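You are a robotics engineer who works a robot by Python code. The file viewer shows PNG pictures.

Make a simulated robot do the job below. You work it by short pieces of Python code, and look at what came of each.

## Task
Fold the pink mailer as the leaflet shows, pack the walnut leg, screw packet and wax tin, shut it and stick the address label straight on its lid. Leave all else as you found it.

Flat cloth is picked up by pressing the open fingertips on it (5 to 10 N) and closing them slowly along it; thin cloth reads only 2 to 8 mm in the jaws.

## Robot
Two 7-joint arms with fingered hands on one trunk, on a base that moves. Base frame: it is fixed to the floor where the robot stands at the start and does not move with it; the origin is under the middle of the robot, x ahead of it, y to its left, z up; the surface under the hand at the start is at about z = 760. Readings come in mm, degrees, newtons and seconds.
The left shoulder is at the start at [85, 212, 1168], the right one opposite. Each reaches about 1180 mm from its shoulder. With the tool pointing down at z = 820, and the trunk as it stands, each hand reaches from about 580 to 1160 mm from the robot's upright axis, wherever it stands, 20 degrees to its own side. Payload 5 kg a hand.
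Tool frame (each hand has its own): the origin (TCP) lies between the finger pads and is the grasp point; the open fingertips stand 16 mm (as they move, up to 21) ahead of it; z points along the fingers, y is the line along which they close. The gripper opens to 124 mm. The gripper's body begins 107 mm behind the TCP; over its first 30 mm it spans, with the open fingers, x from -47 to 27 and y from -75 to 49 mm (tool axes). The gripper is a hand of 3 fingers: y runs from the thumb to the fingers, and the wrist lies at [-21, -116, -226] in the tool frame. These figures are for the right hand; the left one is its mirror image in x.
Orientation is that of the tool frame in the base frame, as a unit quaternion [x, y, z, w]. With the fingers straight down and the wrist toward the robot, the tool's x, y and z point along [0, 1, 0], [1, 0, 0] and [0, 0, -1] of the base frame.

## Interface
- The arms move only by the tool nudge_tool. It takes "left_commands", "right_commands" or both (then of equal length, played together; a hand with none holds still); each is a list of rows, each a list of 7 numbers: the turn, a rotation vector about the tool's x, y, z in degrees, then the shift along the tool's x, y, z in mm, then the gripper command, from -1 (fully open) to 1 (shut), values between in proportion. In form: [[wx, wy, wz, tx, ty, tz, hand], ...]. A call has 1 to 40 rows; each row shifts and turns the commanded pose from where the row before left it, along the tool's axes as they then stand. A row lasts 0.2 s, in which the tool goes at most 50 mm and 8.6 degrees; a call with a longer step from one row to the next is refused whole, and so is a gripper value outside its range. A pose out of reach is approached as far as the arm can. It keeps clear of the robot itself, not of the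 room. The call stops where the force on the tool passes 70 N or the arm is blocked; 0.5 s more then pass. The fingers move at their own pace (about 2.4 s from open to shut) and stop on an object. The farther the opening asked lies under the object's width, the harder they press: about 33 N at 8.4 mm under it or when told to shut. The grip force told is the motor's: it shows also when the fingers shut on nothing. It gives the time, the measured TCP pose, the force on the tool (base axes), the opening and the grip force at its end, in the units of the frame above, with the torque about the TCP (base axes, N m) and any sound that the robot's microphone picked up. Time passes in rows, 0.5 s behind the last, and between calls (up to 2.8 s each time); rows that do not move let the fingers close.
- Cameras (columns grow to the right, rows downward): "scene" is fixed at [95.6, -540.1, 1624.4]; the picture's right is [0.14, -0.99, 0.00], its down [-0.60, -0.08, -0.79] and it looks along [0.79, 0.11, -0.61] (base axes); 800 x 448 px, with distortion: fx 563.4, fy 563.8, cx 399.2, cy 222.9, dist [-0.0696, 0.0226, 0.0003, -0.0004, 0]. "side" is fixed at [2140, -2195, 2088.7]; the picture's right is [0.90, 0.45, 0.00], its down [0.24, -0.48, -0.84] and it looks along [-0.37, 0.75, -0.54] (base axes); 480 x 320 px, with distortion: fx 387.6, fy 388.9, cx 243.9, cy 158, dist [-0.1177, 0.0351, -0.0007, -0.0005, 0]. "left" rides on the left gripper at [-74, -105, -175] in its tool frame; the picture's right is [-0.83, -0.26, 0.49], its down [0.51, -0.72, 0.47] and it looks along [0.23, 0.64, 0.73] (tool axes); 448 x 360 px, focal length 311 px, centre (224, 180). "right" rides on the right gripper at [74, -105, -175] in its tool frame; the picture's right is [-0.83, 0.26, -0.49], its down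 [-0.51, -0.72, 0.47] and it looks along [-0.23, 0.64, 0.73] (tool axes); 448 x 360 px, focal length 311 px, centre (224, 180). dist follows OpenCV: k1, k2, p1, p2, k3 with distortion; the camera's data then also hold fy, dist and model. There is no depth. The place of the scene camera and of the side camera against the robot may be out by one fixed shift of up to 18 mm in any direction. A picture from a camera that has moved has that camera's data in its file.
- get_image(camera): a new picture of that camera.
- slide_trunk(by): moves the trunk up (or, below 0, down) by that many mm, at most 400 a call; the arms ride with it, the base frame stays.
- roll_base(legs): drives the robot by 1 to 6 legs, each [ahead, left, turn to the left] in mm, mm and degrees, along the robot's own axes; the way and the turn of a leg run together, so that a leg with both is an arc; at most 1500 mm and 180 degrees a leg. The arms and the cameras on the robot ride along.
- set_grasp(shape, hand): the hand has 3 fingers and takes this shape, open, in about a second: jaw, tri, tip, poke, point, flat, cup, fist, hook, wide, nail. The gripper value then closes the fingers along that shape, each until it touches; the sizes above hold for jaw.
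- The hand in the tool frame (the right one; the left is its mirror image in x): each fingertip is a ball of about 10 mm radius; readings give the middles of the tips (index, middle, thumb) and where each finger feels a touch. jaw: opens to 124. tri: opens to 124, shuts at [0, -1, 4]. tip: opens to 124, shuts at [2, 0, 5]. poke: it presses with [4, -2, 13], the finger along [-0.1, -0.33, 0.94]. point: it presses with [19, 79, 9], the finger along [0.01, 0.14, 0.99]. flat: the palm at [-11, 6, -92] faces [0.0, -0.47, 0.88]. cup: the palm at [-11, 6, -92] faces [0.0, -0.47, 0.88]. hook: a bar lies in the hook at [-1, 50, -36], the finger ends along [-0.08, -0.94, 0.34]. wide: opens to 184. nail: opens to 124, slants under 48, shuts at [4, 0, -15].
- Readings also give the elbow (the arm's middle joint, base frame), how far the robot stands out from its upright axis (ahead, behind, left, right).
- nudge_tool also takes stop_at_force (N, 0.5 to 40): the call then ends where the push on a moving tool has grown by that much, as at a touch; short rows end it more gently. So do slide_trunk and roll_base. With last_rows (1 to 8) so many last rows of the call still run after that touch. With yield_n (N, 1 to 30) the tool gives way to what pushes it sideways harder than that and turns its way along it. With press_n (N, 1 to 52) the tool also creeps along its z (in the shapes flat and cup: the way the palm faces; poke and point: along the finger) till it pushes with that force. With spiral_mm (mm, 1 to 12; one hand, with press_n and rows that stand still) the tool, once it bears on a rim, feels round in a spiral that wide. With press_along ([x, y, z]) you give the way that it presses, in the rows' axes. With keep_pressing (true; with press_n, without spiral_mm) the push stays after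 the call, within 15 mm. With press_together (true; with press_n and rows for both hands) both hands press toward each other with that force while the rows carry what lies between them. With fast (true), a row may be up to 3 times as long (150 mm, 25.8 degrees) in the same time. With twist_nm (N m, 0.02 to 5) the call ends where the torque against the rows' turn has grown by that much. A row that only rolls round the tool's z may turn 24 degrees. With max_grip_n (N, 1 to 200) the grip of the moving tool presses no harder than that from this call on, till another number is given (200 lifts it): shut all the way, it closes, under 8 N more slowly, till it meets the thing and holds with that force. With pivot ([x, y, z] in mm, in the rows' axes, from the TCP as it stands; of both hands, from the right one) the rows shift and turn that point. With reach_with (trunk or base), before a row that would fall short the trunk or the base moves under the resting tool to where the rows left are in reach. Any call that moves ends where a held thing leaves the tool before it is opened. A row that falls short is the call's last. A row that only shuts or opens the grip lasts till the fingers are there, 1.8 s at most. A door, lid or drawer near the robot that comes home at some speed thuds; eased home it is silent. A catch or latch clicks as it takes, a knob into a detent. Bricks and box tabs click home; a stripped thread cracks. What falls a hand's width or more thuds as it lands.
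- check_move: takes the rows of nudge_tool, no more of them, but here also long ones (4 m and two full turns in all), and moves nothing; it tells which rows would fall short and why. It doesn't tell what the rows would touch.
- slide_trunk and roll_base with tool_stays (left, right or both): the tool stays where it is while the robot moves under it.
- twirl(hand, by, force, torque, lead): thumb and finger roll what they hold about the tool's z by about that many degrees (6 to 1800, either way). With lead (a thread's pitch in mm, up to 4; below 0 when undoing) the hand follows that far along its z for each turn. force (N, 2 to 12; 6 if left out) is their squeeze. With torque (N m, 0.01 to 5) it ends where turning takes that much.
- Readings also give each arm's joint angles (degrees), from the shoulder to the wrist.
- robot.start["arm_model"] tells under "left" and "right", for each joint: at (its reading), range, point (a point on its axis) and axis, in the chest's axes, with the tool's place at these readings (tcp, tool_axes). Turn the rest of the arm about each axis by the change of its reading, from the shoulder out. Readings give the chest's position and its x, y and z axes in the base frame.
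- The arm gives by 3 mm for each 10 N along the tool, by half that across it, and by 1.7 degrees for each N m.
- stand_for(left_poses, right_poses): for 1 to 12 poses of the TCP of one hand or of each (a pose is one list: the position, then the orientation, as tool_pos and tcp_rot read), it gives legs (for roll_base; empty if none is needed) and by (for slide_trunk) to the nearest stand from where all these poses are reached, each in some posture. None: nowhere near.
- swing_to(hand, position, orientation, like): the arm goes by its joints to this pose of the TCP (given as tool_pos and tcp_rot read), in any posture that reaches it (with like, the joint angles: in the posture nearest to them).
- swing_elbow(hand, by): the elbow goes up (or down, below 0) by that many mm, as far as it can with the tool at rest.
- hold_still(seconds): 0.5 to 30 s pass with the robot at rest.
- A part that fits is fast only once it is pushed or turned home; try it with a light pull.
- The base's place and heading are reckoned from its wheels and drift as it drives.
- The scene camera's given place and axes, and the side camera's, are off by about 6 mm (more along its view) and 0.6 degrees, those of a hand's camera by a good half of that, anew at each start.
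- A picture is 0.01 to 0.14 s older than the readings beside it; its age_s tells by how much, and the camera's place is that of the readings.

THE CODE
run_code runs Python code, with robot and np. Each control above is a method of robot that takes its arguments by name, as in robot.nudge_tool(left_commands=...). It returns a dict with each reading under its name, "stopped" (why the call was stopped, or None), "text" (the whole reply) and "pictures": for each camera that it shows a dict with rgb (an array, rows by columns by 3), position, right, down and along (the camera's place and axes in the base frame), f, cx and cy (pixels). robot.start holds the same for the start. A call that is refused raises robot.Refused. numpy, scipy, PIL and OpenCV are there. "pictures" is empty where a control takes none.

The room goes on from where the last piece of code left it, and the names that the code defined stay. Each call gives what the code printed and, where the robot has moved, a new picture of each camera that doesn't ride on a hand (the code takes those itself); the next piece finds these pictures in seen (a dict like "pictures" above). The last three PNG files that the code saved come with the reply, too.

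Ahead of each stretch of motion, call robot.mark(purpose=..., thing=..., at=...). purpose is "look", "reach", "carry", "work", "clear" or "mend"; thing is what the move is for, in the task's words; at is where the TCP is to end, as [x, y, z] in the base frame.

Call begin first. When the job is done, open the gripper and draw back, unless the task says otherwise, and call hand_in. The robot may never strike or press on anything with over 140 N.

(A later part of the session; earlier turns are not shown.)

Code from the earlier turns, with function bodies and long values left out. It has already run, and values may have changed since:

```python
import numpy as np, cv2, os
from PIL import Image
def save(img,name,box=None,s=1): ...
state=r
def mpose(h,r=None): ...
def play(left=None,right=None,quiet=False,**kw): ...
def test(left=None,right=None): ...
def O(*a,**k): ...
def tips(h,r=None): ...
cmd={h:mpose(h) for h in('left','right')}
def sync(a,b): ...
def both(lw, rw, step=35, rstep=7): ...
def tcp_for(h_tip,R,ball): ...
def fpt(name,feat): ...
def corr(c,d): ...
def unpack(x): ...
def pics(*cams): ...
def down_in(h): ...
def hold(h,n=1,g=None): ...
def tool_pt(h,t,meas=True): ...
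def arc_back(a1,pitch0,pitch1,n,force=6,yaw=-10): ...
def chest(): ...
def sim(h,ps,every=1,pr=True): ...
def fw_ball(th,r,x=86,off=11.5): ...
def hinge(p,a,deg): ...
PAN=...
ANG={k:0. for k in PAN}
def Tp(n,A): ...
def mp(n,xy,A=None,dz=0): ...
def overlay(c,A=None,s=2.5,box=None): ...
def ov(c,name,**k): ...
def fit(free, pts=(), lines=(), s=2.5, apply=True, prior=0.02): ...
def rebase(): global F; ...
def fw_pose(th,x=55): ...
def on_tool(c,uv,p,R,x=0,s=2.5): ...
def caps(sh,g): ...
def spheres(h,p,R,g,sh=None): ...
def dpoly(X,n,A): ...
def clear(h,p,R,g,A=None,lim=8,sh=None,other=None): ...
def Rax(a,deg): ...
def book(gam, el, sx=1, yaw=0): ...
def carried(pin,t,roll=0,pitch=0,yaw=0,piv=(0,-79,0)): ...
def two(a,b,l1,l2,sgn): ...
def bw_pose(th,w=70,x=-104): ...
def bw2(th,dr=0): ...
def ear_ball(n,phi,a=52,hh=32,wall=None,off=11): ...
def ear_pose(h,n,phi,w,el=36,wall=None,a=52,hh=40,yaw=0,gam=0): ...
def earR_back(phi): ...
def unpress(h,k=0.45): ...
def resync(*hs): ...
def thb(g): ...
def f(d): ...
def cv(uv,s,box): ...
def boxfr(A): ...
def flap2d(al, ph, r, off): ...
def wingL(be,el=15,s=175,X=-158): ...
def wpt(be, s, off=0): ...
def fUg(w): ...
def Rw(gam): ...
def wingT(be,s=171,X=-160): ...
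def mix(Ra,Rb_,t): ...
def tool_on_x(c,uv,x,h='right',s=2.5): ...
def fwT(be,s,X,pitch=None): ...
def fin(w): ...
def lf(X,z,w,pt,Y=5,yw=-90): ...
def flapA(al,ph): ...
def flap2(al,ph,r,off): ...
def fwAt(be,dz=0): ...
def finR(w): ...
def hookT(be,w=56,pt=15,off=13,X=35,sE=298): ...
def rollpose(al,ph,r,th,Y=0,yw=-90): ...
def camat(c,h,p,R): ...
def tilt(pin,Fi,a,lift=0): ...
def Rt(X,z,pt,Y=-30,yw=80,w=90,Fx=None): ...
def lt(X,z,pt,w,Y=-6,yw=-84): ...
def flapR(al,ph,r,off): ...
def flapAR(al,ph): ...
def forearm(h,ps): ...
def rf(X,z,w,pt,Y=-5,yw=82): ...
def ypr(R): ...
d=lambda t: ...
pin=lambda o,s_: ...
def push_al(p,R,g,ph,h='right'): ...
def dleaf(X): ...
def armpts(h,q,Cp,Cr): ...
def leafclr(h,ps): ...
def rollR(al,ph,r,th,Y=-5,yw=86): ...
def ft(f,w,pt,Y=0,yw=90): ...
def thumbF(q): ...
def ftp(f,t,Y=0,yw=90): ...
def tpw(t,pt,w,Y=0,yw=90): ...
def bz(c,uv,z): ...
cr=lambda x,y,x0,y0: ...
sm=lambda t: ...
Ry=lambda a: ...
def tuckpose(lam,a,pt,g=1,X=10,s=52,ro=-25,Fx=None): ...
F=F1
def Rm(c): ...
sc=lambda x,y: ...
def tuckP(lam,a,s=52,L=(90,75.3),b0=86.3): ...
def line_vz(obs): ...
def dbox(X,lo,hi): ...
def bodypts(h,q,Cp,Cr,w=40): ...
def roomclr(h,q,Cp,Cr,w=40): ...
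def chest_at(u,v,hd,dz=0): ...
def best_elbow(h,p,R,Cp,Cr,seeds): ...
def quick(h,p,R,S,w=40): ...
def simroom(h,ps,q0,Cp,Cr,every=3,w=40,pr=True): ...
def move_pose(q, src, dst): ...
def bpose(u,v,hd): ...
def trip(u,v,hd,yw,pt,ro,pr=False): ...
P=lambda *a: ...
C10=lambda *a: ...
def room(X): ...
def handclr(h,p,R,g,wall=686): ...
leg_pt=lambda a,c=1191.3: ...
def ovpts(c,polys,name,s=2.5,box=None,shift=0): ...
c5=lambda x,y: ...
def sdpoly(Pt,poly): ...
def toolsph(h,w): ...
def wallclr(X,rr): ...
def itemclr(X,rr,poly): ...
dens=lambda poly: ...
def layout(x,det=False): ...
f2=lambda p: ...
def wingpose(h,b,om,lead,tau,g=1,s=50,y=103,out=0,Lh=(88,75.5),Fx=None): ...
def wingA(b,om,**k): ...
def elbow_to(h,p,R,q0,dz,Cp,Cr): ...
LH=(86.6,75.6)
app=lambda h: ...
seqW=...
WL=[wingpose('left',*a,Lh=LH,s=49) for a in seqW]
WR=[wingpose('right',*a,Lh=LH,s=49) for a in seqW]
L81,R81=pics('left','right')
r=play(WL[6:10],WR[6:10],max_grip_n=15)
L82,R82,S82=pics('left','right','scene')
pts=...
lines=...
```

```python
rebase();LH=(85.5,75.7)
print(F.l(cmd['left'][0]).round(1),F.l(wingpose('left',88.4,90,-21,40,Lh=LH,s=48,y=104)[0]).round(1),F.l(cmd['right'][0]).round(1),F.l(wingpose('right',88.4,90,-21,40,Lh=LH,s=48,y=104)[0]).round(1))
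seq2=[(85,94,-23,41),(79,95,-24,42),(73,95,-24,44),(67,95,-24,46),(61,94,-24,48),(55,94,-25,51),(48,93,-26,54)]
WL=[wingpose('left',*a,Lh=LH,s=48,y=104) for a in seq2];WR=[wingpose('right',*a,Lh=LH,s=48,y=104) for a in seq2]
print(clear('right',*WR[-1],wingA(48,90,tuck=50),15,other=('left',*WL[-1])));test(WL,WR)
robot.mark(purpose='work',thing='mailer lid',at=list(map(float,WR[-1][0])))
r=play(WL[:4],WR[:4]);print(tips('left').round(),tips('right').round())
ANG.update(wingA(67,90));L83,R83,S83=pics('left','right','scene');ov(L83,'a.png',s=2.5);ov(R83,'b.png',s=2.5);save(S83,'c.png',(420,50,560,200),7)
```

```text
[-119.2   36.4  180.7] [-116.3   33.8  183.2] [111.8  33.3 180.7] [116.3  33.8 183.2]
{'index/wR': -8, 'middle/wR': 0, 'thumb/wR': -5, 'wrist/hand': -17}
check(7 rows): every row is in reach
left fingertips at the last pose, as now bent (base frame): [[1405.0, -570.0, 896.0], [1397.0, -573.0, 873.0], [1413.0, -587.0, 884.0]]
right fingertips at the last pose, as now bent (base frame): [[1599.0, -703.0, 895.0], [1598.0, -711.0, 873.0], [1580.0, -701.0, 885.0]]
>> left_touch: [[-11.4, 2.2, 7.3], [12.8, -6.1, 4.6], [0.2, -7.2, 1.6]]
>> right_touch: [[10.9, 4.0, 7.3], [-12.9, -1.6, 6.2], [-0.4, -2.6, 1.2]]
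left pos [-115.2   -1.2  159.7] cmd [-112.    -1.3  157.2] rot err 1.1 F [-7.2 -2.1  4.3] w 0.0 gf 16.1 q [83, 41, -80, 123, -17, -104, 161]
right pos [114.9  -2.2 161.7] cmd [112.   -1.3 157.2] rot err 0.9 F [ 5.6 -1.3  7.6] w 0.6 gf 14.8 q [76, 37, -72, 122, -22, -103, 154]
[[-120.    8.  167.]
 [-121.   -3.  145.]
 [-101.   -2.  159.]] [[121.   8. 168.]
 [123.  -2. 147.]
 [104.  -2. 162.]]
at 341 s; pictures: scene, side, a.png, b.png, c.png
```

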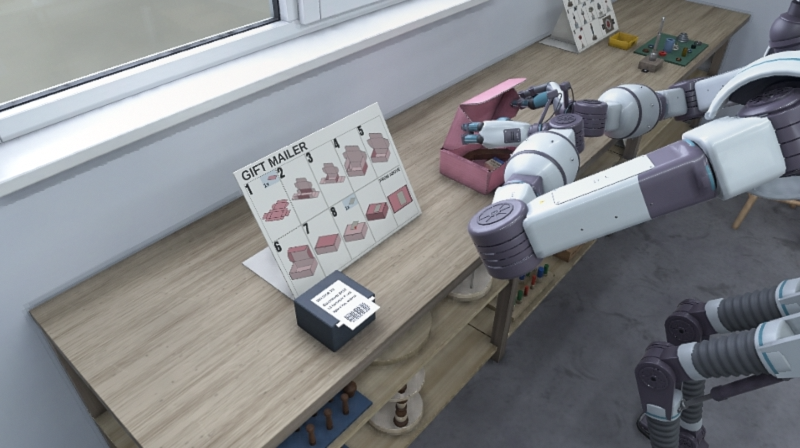

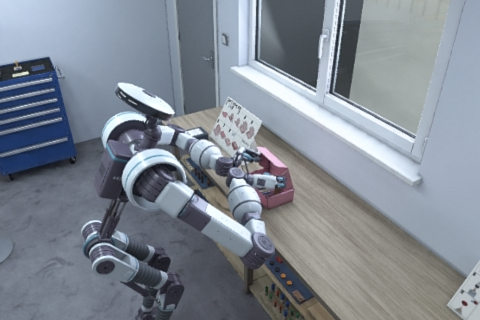

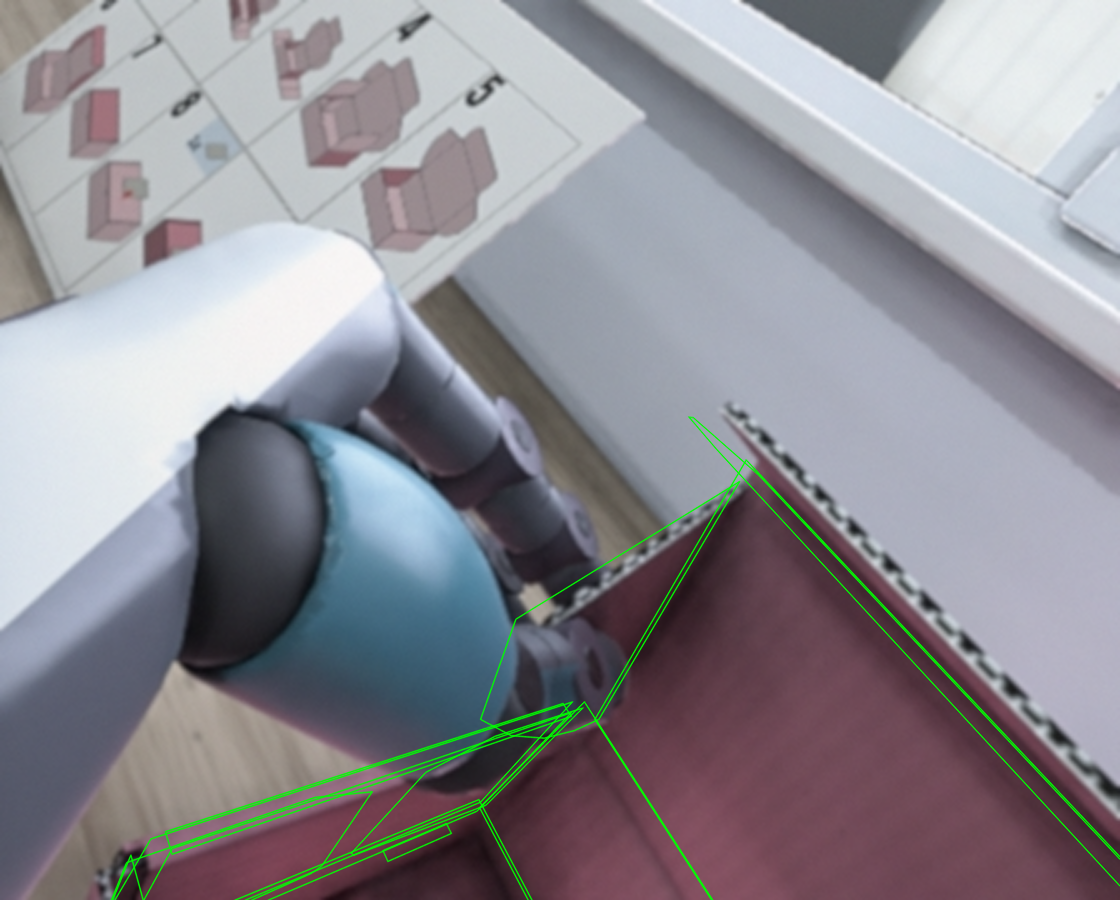

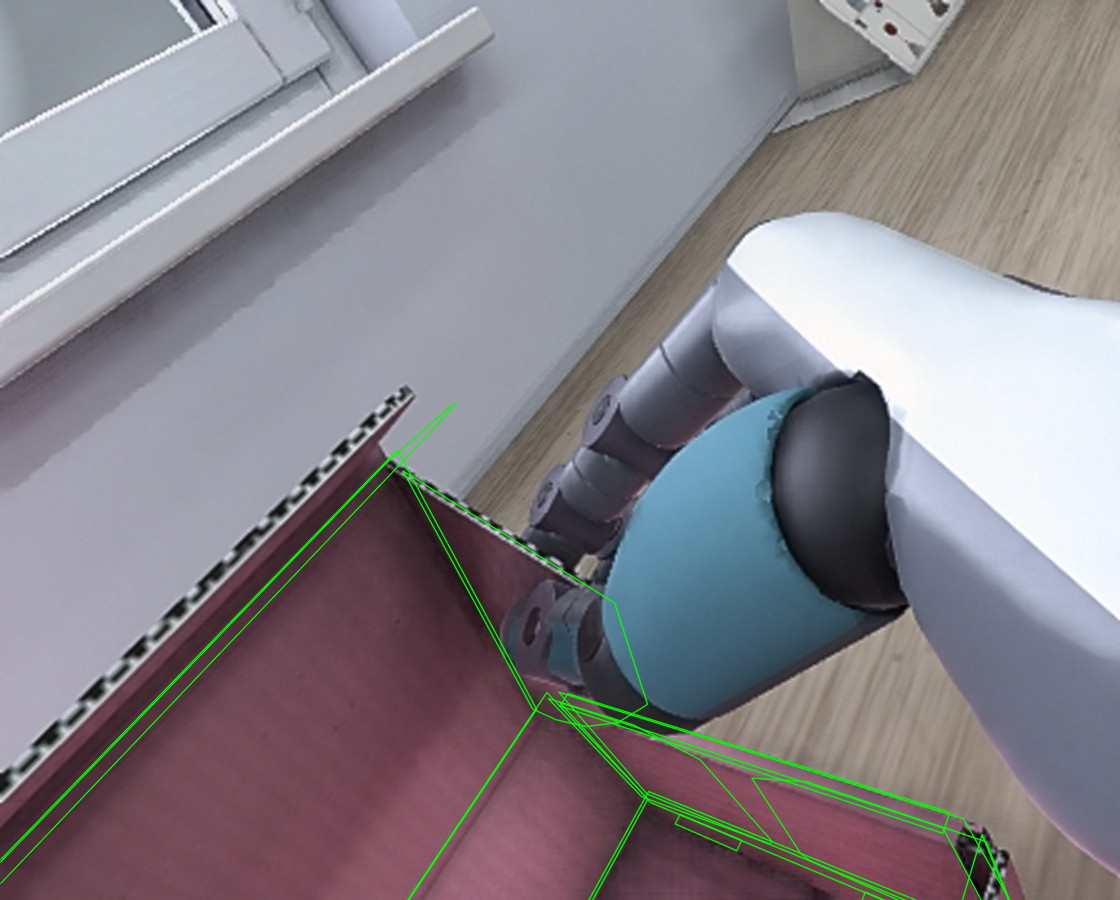

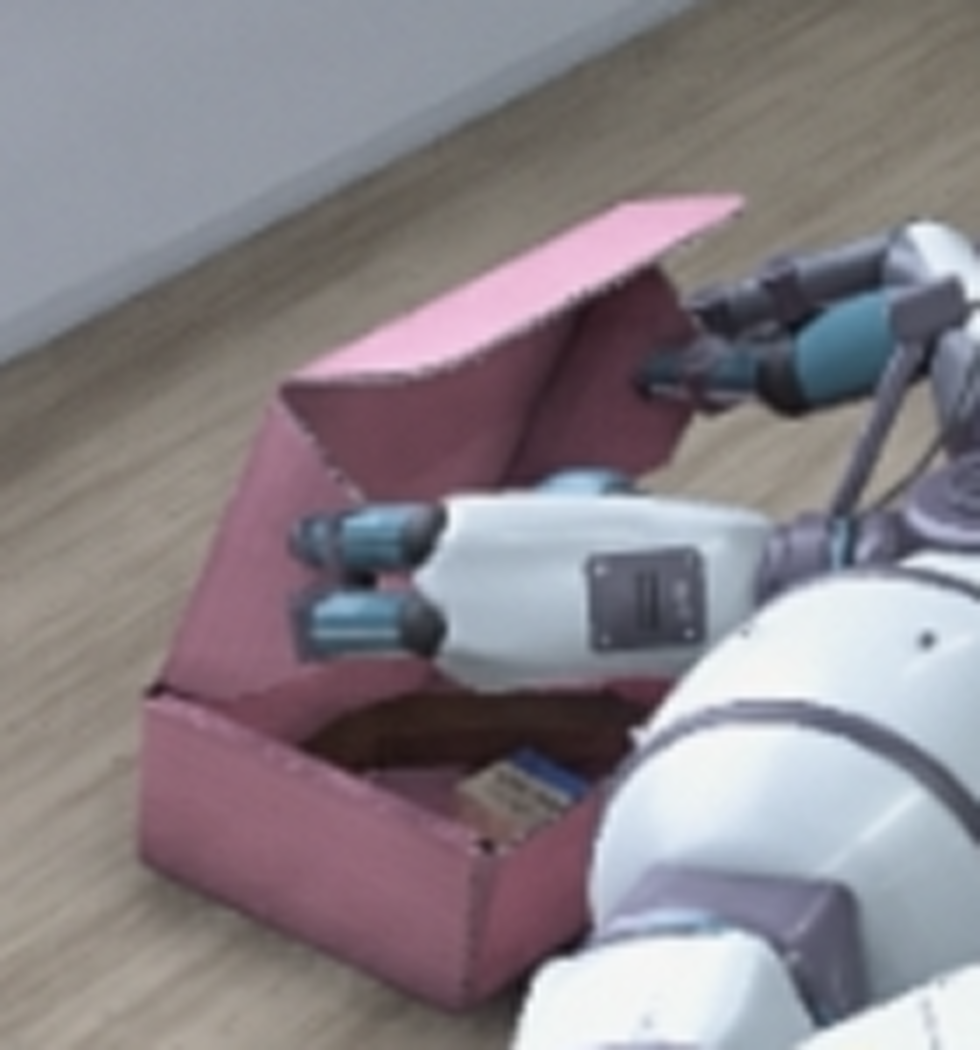

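```python
pts=[(L83,'base',(-119,78),(481,835)),(L83,'wL',(-115,302),(745,488)),(L83,'fw',(-123,-154),(108,878)),(R83,'base',(119,78),(648,802)),(R83,'wR',(115,302),(388,462)),(R83,'fw',(123,-154),(997,852))]
lines=[(L83,'bw',(-100,156),(100,156),(640,832)),(R83,'bw',(-100,156),(100,156),(480,805)),(L83,'sL',(-202,-70),(-202,70),(280,800)),(R83,'sR',(202,-70),(202,70),(850,785)),(L83,'tuck',(-90,380),(90,380),(1000,680)),(R83,'tuck',(-90,380),(90,380),(100,700)),(L83,'wL',(-115,302),(-181,278),(570,605)),(R83,'wR',(115,302),(181,278),(570,578))]
fit(['x','y','yaw','bw','lid','wL','wR','tuck'],pts,lines);rebase();hh=mp('bw',(0,156))[0];bb=180-ANG['bw']-ANG['lid'];print(hh.round(1),bb)
LH=(hh[1],hh[2])
for h in('left','right'):
    p=F.l(mpose(h)[0]+mpose(h)[1]@np.array([-3. if h=='right' else 3.,-1,4]))-hh;ey=np.array([0,-np.cos(np.radians(bb)),np.sin(np.radians(bb))]);nn=np.array([0,-ey[2],ey[1]]);print(h,p[0].round(1),'y',(p@ey).round(1),'s',(p@nn).round(1))
```

```text
{'x': 1.5, 'y': -4.3, 'yaw': 0.6, 'bw': 85.6, 'lid': 24.8, 'wL': 94.9, 'wR': 93.9, 'tuck': 48.1} res [-2.1 -6.   0.5 -4.3 -0.2 -2.2  0.1  1.8  3.7 -0.3  0.2 -8.8  4.4 -0.3
 -0.3 -3.4  0.4 -0.5 -0.  -0. ]
[ 0.1 83.9 75.9] 69.55488713901225
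left -115.5 y 101.4 s 44.7
right 112.3 y 104.5 s 47.1
at 341 s; pictures: none, as the robot has not moved
```

```python
seq2=[(63,94,-24,47),(57,93,-24,49),(51,92,-25,52),(45,91,-25,55)]
WL=[wingpose('left',*a,Lh=LH,s=46,y=103) for a in seq2];WR=[wingpose('right',*a,Lh=LH,s=46.5,y=103.5) for a in seq2]
print(clear('right',*WR[-1],wingA(45,90),20,other=('left',*WL[-1])),forearm('left',WL),forearm('right',WR));test(WL,WR)
r=play(WL,WR);print(tips('left').round(),tips('right').round())
ANG.update(wingA(46,90));L84,R84,S84=pics('left','right','scene');ov(L84,'a.png',s=2.5);ov(R84,'b.png',s=2.5);save(S84,'c.png',(420,50,560,200),7)
```

```text
{'index/wR': -6, 'middle/wR': 2, 'thumb/wR': -7, 'wrist/hand': -10} [123, 104, 89, 73] [118, 102, 89, 76]
check(4 rows): every row is in reach
left fingertips at the last pose, as now bent (base frame): [[1400.0, -576.0, 892.0], [1394.0, -579.0, 867.0], [1409.0, -593.0, 879.0]]
right fingertips at the last pose, as now bent (base frame): [[1598.0, -708.0, 891.0], [1598.0, -716.0, 868.0], [1579.0, -707.0, 880.0]]
>> left_touch: [[-11.2, 1.9, 7.4], -, [0.9, -6.5, 2.0]]
>> right_touch: [[11.5, 3.7, 7.1], -, [-1.3, -4.5, 1.2]]
>> heard: click, click
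left pos [-119.4  -25.1  121. ] cmd [-115.   -24.6  120.1] rot err 1.0 F [-7.7 -0.6  1.4] w 0.0 gf 15.0 q [72, 41, -81, 119, -43, -99, 163]
right pos [116.9 -27.8 122.1] cmd [115.  -25.3 120.1] rot err 0.8 F [ 4.9 -1.   5.6] w 2.2 gf 15.1 q [64, 38, -71, 119, -47, -94, 157]
[[-122.  -17.  130.]
 [-126.  -24.  107.]
 [-105.  -25.  119.]] [[121. -20. 133.]
 [126. -27. 108.]
 [106. -28. 121.]]
at 342 s; pictures: scene, side, a.png, b.png, c.png
```

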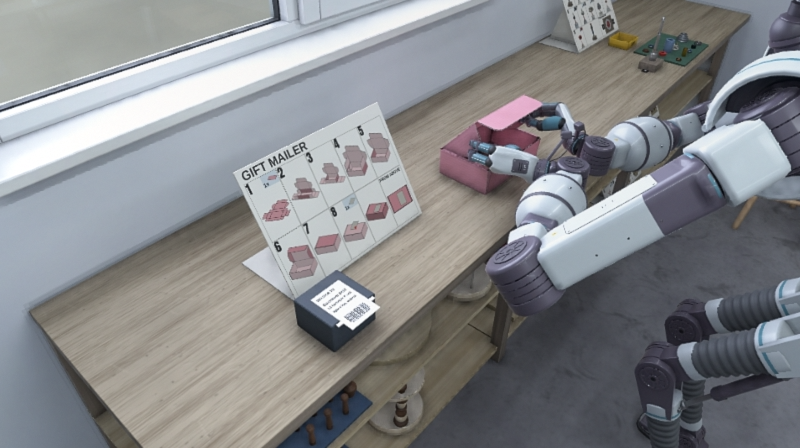

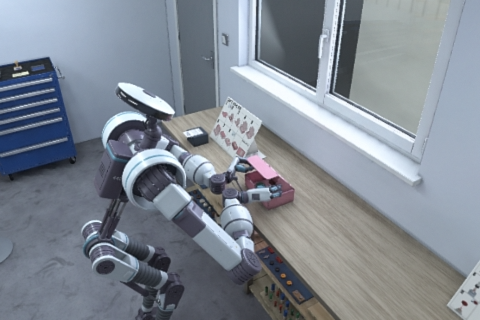

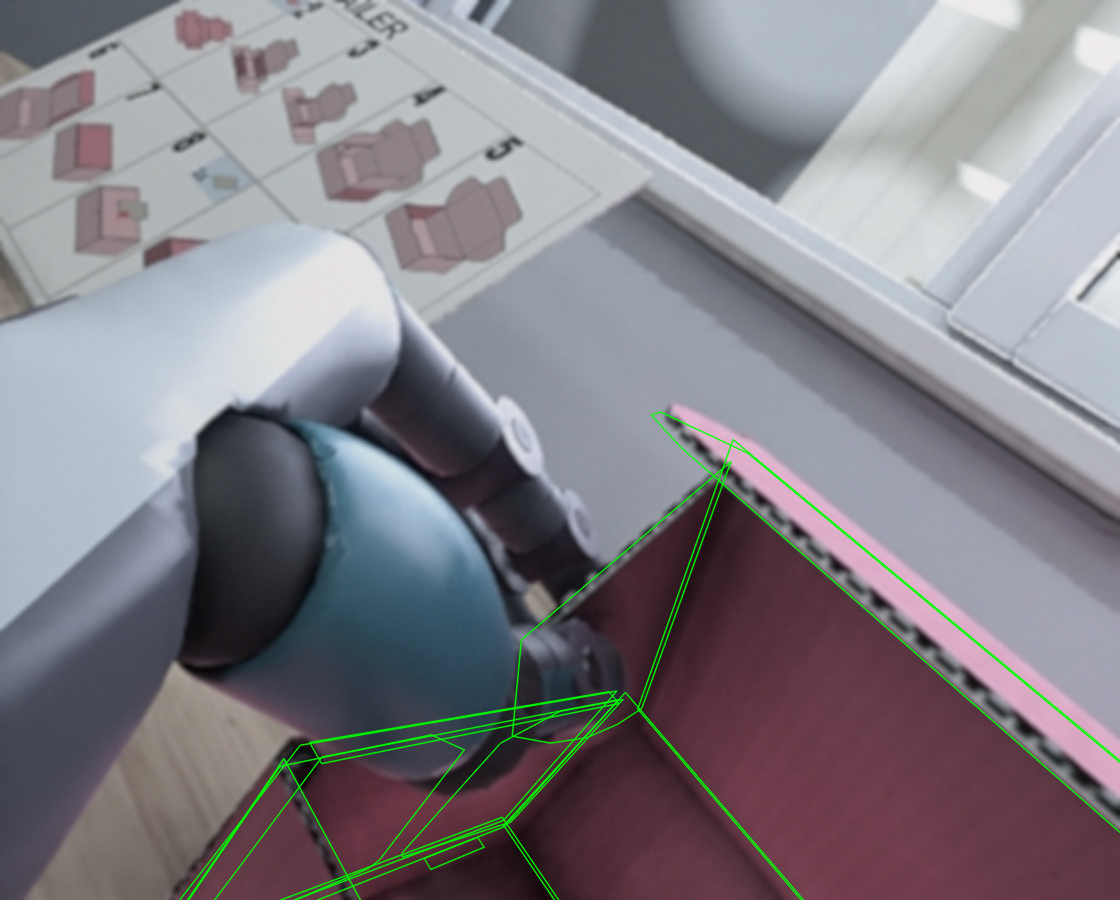

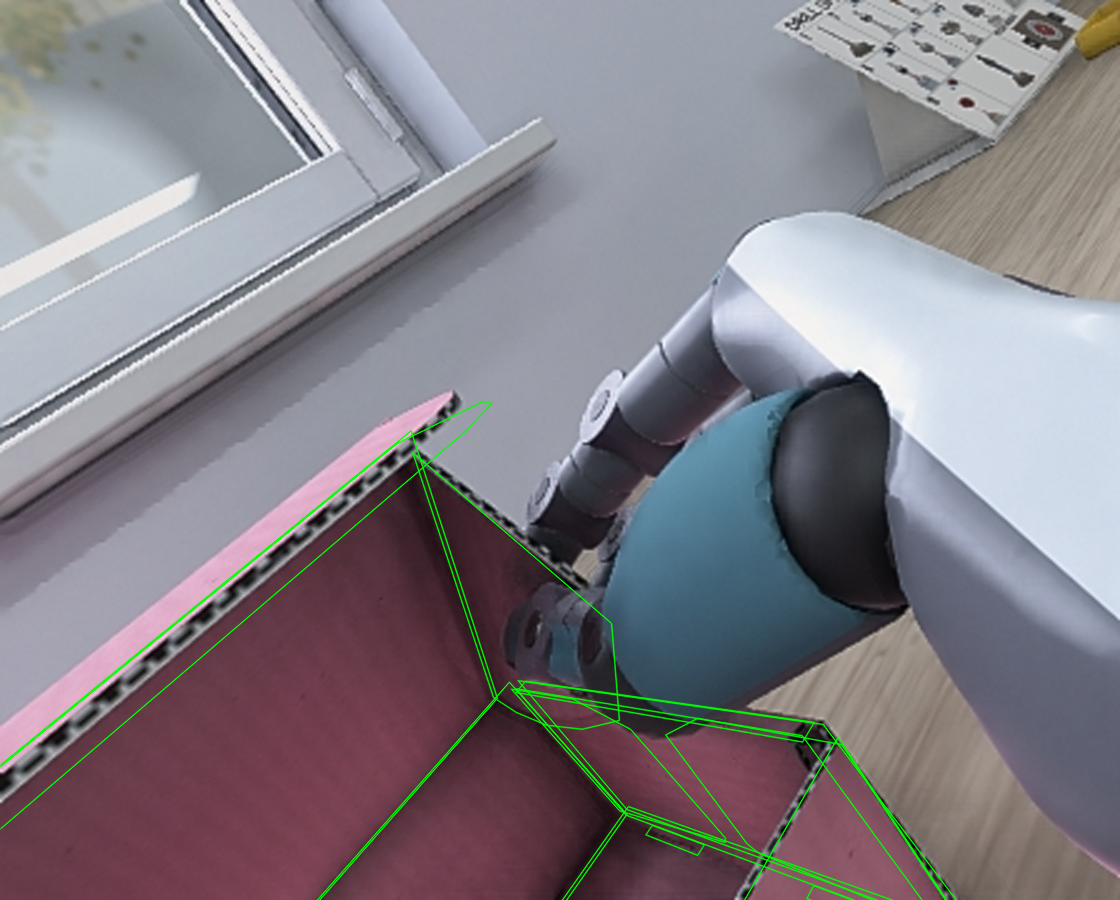

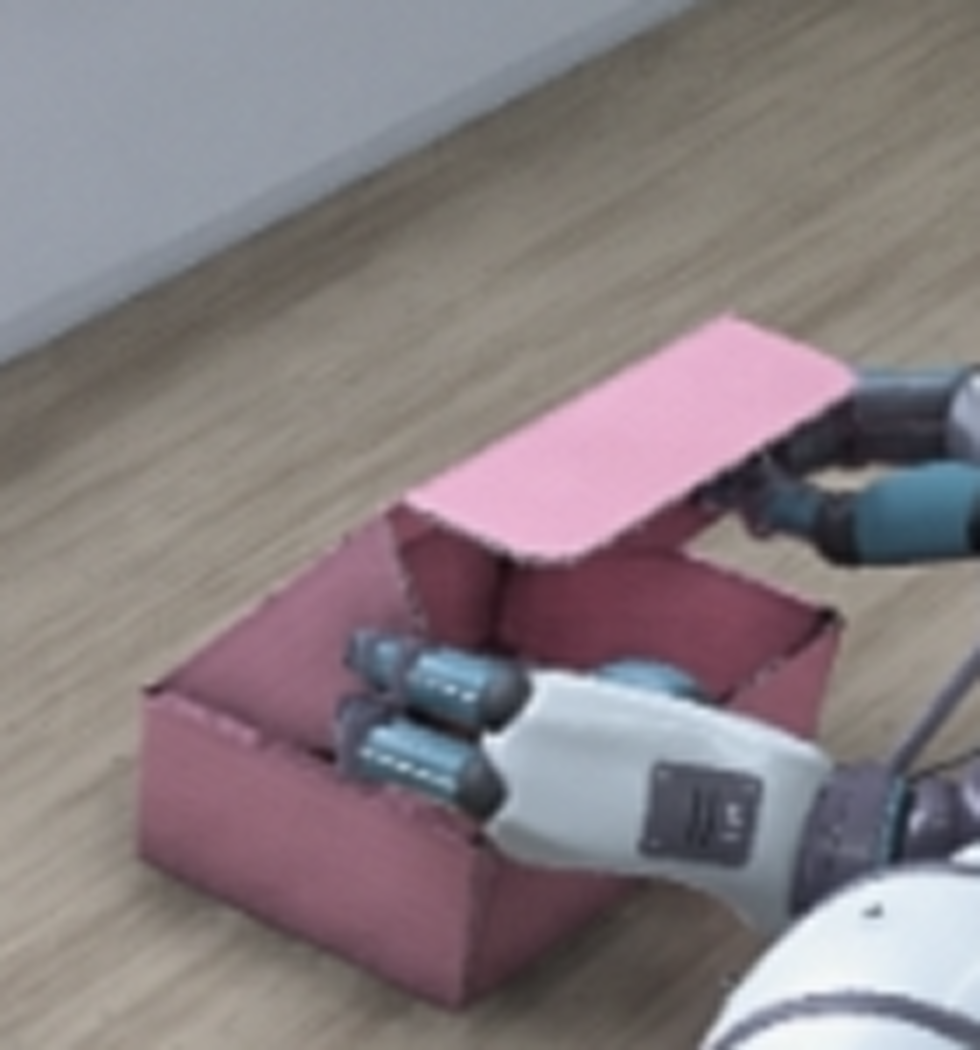

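```python
import inspect
print(ANG);print(PAN)
L,Rr,S,Sd=pics('left','right','scene','side')
save(L,'a.png',s=2.5);save(Rr,'b.png',s=2.5);save(S,'c.png',s=1.6)
```

```text
{'base': 0.0, 'fw': np.float64(84.87134741144484), 'bw': np.float64(85.61303795834938), 'lid': np.float64(48.38696204165062), 'tuck': np.float64(48.05790957050838), 'eFR': 90, 'eBR': 90, 'oR': 90, 'sR': 90, 'iR': 90, 'wR': 90, 'eFL': 90, 'eBL': 90, 'oL': np.float64(90.14231788317504), 'sL': 90, 'iL': 90, 'wL': 90, 'x': 0, 'y': 0, 'z': 0, 'yaw': 0, 'rx': 0, 'ry': np.float64(0.03929882099754548)}
{'base': (None, None, None, [(-126, -79), (126, -79), (126, 79), (-126, 79)]), 'fw': ('base', (0, -79, -1), (-1, 0, 0), [(-123, -79), (-123, -154), (-10, -154), (0, -144), (10, -154), (123, -154), (123, -79)]), 'bw': ('base', (0, 79, -1), (1, 0, 0), [(-123, 79), (-123, 156), (123, 156), (123, 79)]), 'lid': ('bw', (0, 156, -1), (1, 0, 0), [(-115, 156), (-115, 310), (115, 310), (115, 156)]), 'tuck': ('lid', (0, 310, -1), (1, 0, 0), [(-110, 310), (-110, 362), (-105, 374), (-94, 380), (94, 380), (105, 374), (110, 362), (110, 310)]), 'eFR': ('fw', (123, 0, -1), (0, -1, 0), [(123, -82), (194, -82), (197, -85), (197, -136.4), (173, -149.5), (123, -153)]), 'eBR': ('bw', (123, 0, -1), (0, -1, 0), [(123, 82), (194, 82), (197, 85), (197, 136.4), (173, 149.5), (123, 153)]), 'oR': ('base', (126, 0, -1), (0, -1, 0), [(126, -80), (202, -80), (202, 80), (126, 80)]), 'sR': ('oR', (202, 0, -1), (0, -1, 0), [(202, -76), (208, -76), (208, 76), (202, 76)]), 'iR': ('sR', (208, 0, -1), (0, -1, 0), [(208, -76), (280.4, -73), (280.4, 73), (208, 76)]), 'wR': ('lid', (115, 0, -1), (0, -1, 0), [(115, 157), (128, 160), (145, 171), (164, 193), (181, 222), (181, 278), (115, 302)]), 'eFL': ('fw', (-123, 0, -1), (0, 1, 0), [(-123, -82), (-194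, -82), (-197, -85), (-197, -136.4), (-173, -149.5), (-123, -153)]), 'eBL': ('bw', (-123, 0, -1), (0, 1, 0), [(-123, 82), (-194, 82), (-197, 85), (-197, 136.4), (-173, 149.5), (-123, 153)]), 'oL': ('base', (-126, 0, -1), (0, 1, 0), [(-126, -80), (-202, -80), (-202, 80), (-126, 80)]), 'sL': ('oL', (-202, 0, -1), (0, 1, 0), [(-202, -76), (-208, -76), (-208, 76), (-202, 76)]), 'iL': ('sL', (-208, 0, -1), (0, 1, 0), [(-208, -76), (-280.4, -73), (-280.4, 73), (-208, 76)]), 'wL': ('lid', (-115, 0, -1), (0, 1, 0), [(-115, 157), (-128, 160), (-145, 171), (-164, 193), (-181, 222), (-181, 278), (-115, 302)])}
at 342 s; pictures: a.png, b.png, c.png
```

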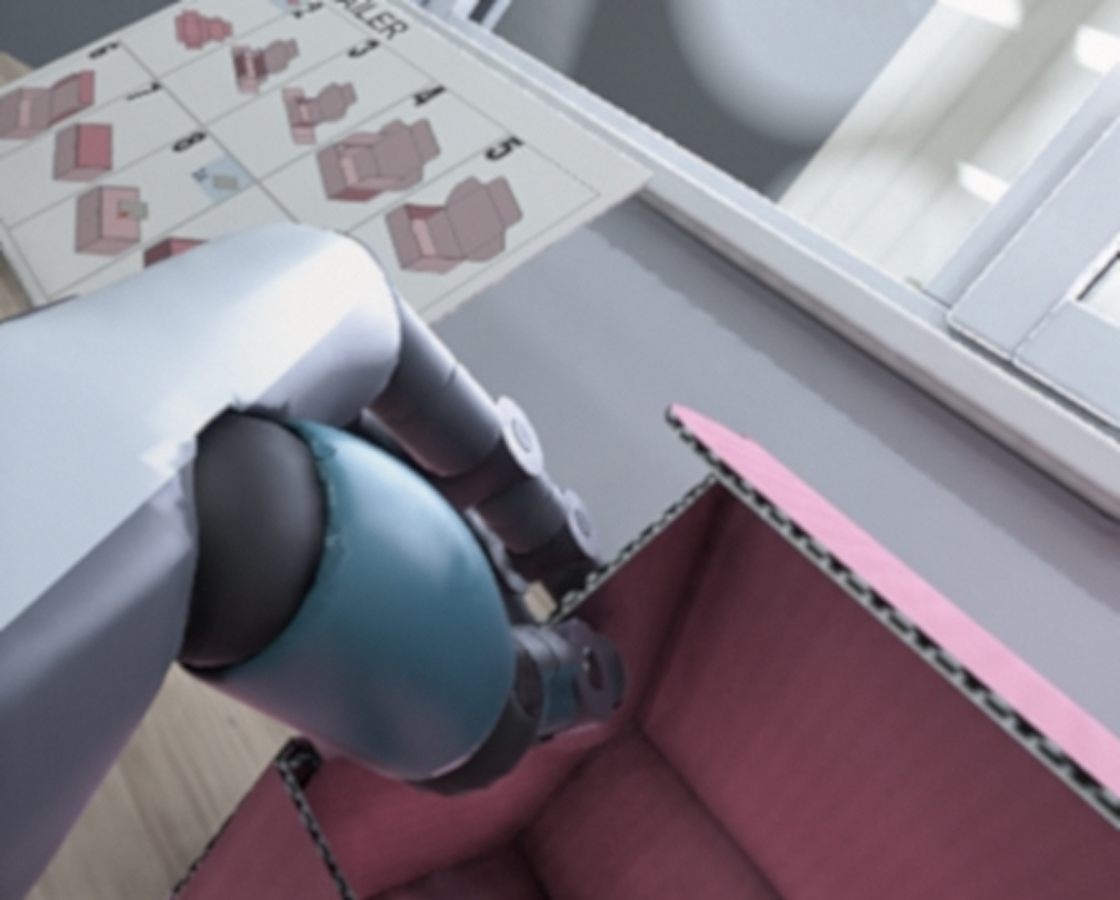

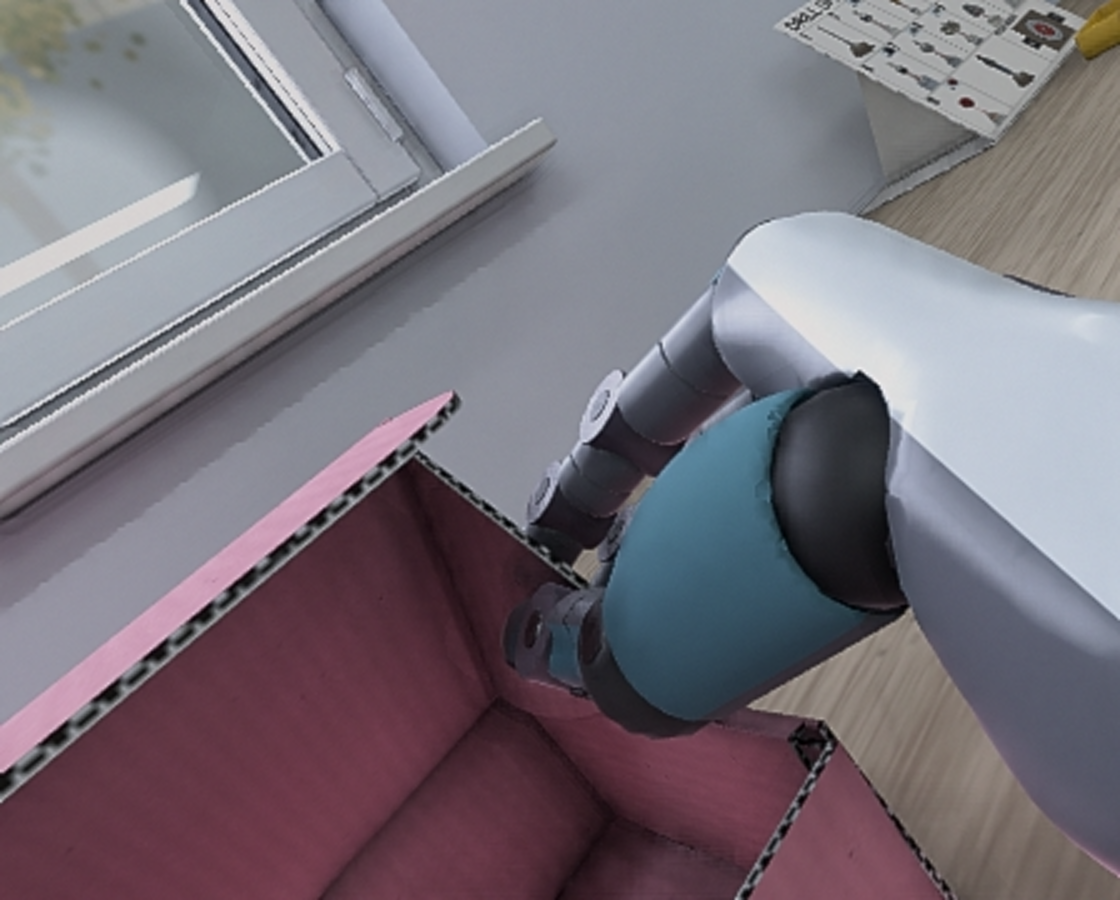

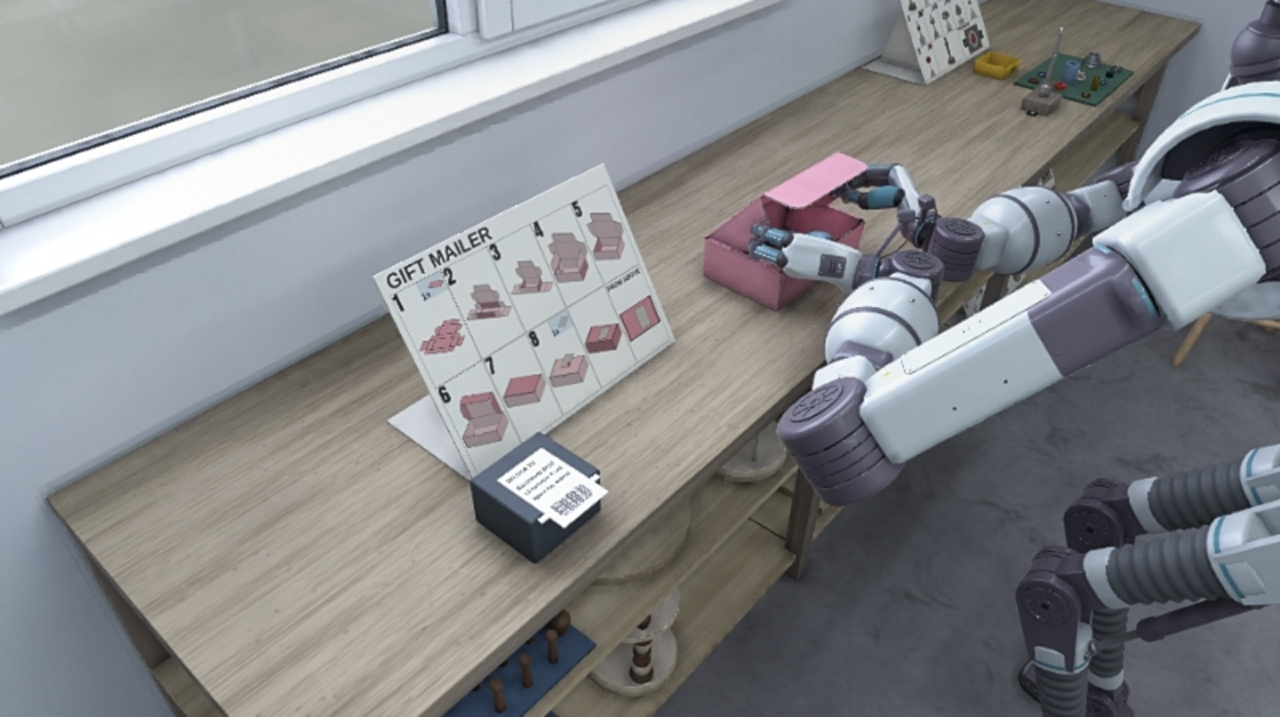

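```python
names=[k for k,v in list(globals().items()) if isinstance(v,dict) and 'rgb' in v]
print(names)
print(state['text'])
ov(L,'a.png');ov(Rr,'b.png')
```

```text
['S0', 'D0', 'L1', 'L2', 'R2', 'D2', 'L3', 'R3', 'L4', 'R4', 'L5', 'L6', 'c', 'Rr', 'L7', 'R7', 'L8', 'R8', 'L9', 'R9', 'S9', 'L10', 'L11', 'R11', 'L12', 'R12', 'L13', 'R13', 'L14', 'R14', 'L15', 'R15', 'S15', 'L16', 'R16', 'L17', 'R17', 'L18', 'R18', 'L19', 'R19', 'L20', 'R20', 'L21', 'R21', 'L22', 'R22', 'S22', 'L23', 'R23', 'S23', 'D23', 'L24', 'R24', 'S24', 'L25', 'R25', 'S25', 'L26', 'R26', 'S26', 'L27', 'R27', 'S27', 'L28', 'R28', 'L29', 'R29', 'S29', 'L30', 'R30', 'S30', 'D30', 'L31', 'R31', 'S31', 'L32', 'R32', 'S32', 'L33', 'R33', 'L34', 'R34', 'L35', 'R35', 'S35', 'D35', 'L36', 'R36', 'S36', 'D36', 'L37', 'R37', 'S37', 'D37', 'L38', 'R38', 'S38', 'D38', 'L39', 'R39', 'S39', 'D39', 'L40', 'R40', 'S40', 'D40', 'L41', 'R41', 'S41', 'D41', 'c2', 'L42', 'R42', 'S42', 'D42', 'L43', 'R43', 'S43', 'D43', 'L44', 'R44', 'S44', 'D44', 'L45', 'R45', 'L46', 'R46', 'L47', 'R47', 'L48', 'R48', 'L49', 'R49', 'S49', 'L50', 'R50', 'L51', 'R51', 'L52', 'R52', 'L53', 'R53', 'S53', 'L54', 'R54', 'S', 'L55', 'R55', 'L56', 'R56', 'L57', 'R57', 'L58', 'R58', 'L59', 'R59', 'S60', 'L61', 'R61', 'S61', 'L62', 'R62', 'L63', 'R63', 'S63', 'L64', 'L65', 'R65', 'S65', 'L66', 'R66', 'S66', 'L67', 'R67', 'S67', 'L68', 'R68', 'S68', 'L69', 'R69', 'S69', 'L70', 'R70', 'L71', 'R71', 'S71', 'L72', 'R72', 'S72', 'L73', 'R73', 'L74', 'R74', 'L75', 'R75', 'L76', 'R76', 'L77', 'R77', 'L78', 'L79', 'R79', 'L80', 'R80', 'L81', 'R81', 'L82', 'R82', 'S82', 'L83', 'R83', 'S83', 'L84', 'R84', 'S84', 'L', 'Sd']
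time: 342.4
left_tool_pos: [1394.7, -582.5, 883.0]
left_tcp_rot: [-0.175, 0.753, 0.314, 0.551]
left_ft_force: [-6.7, 3.8, 1.4]
left_ft_torque: [-0.02, -0.33, 0.21]
left_gripper_width: 0.0
left_grip_force: 15.0
left_shape: jaw
left_fingertips: [[-8.8, 7.5, 5.4], [15.1, 2.2, 2.1], [-2.5, -14.0, 4.0]]
left_touch: [[-11.2, 1.9, 7.4], -, [0.9, -6.5, 2.0]]
left_joint angles: [71.6, 40.8, -80.7, 119.4, -42.7, -99.1, 162.6]
left_elbow: [879.3, -686.1, 917.0]
right_tool_pos: [1589.5, -716.3, 884.1]
right_tcp_rot: [0.564, 0.53, 0.567, -0.281]
right_ft_force: [3.5, -3.6, 5.6]
right_ft_torque: [0.21, 0.12, -0.18]
right_gripper_width: 2.2
right_grip_force: 15.1
right_shape: jaw
right_fingertips: [[9.6, 9.2, 4.6], [-16.1, 4.7, 1.7], [2.5, -10.8, 2.6]]
right_touch: [[11.5, 3.7, 7.1], -, [-1.3, -4.5, 1.2]]
right_joint angles: [63.7, 37.7, -71.3, 119.0, -47.0, -93.5, 156.6]
right_elbow: [1664.2, -1260.7, 879.9]
left joints allow a turn about the tool's z of: [350.0, -130.0]
right joints allow a turn about the tool's z of: [130.0, -350.0]
trunk travel left (down, up): [-398.0, 165.0]
robot x, y, heading: [1093.9, -1243.9, 55.4]
stands out: [741.0, 272.0, 579.0, 563.0]
chest position: [1128.9, -1196.1, 1213.8]
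chest axes: [[0.4912, 0.7158, -0.4963], [-0.8246, 0.5657, -0.0001], [0.2807, 0.4093, 0.8681]]
heard: click, click
stops so far: 1
at 342 s; pictures: a.png, b.png
```

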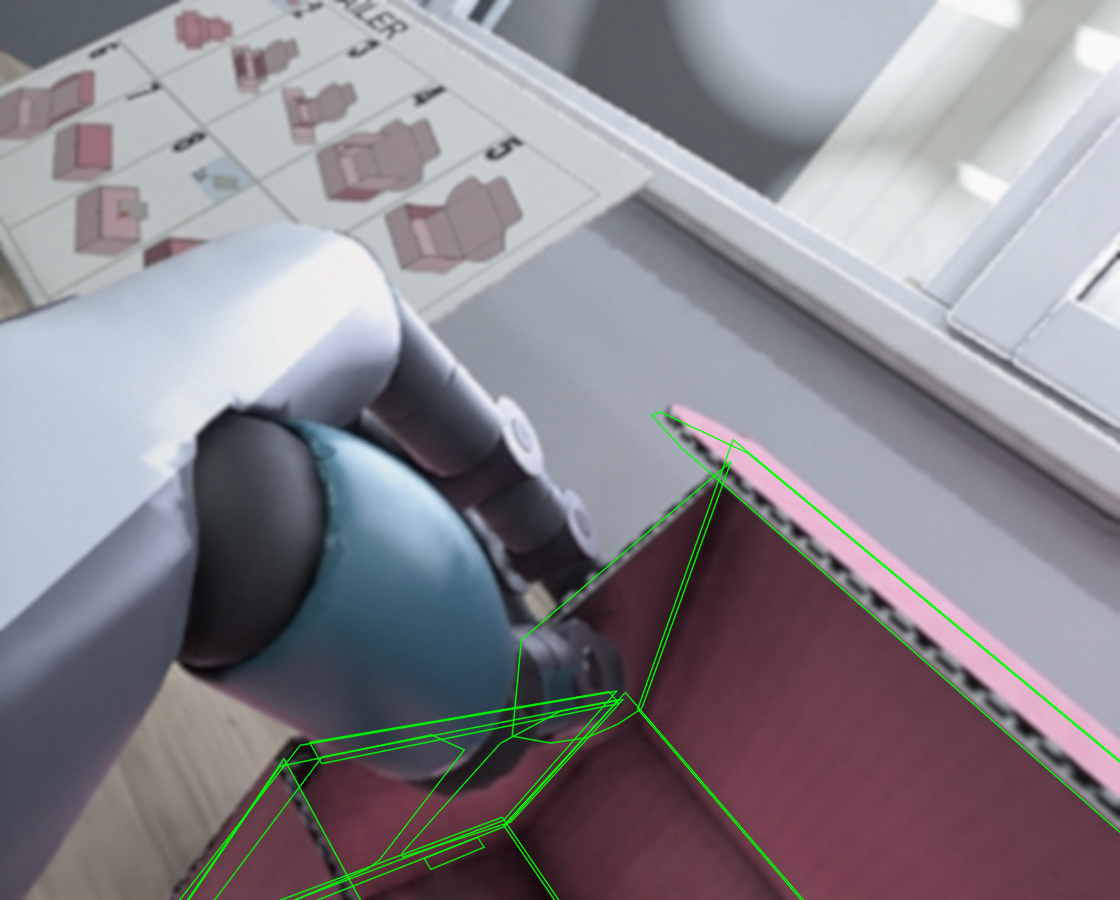

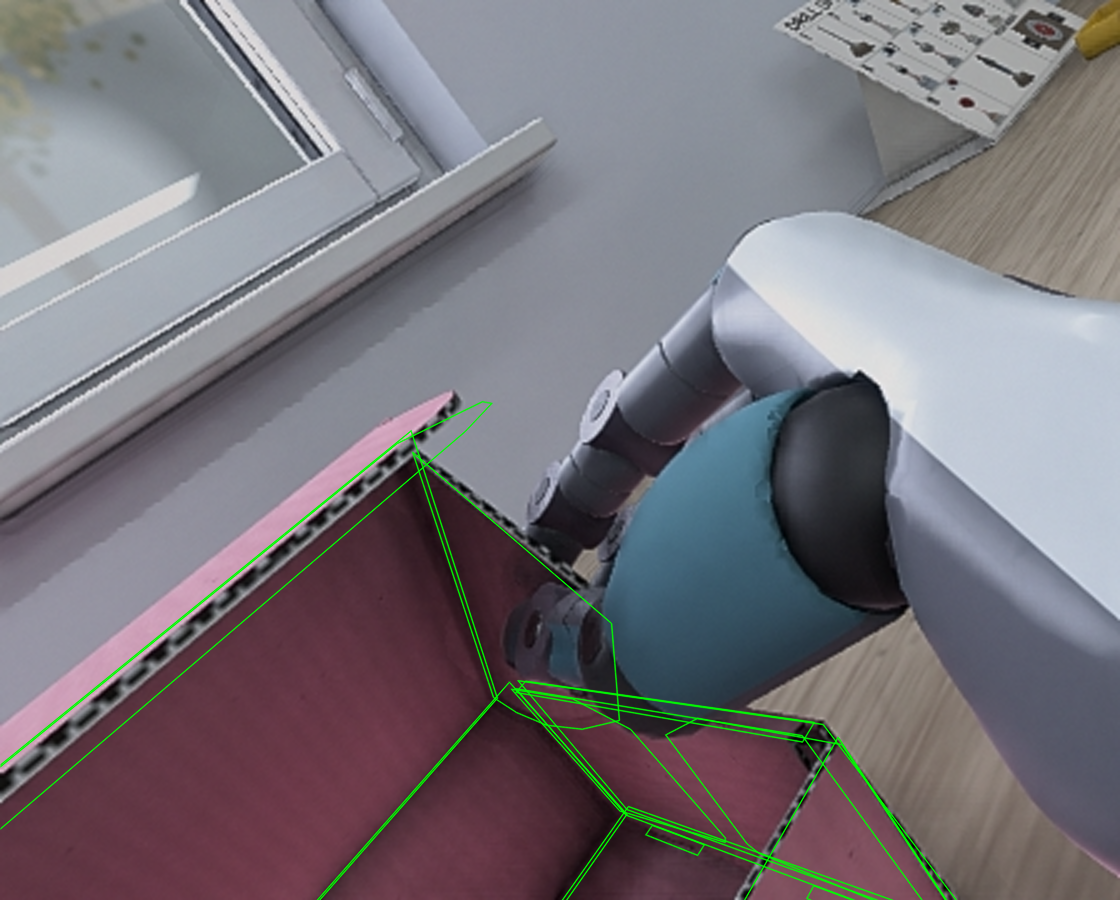

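```python
def sheet(names,fn,cols=3,s=1.0):
    ims=[cv2.resize(globals()[n]['rgb'],(int(448*s),int(360*s)),interpolation=cv2.INTER_CUBIC).copy() for n in names]
    for im,n in zip(ims,names): cv2.putText(im,n,(5,20),0,0.7,(255,255,0),2)
    while len(ims)%cols: ims.append(np.zeros_like(ims[0]))
    Image.fromarray(np.vstack([np.hstack(ims[i:i+cols]) for i in range(0,len(ims),cols)])).save(fn)
sheet(['L73','R73','L74','R74','L75','R75','L76','R76','L77'],'a.png')
sheet(['R77','L78','L79','R79','L80','R80','L81','R81','L82'],'b.png')
```

```text
at 342 s; pictures: a.png, b.png
```

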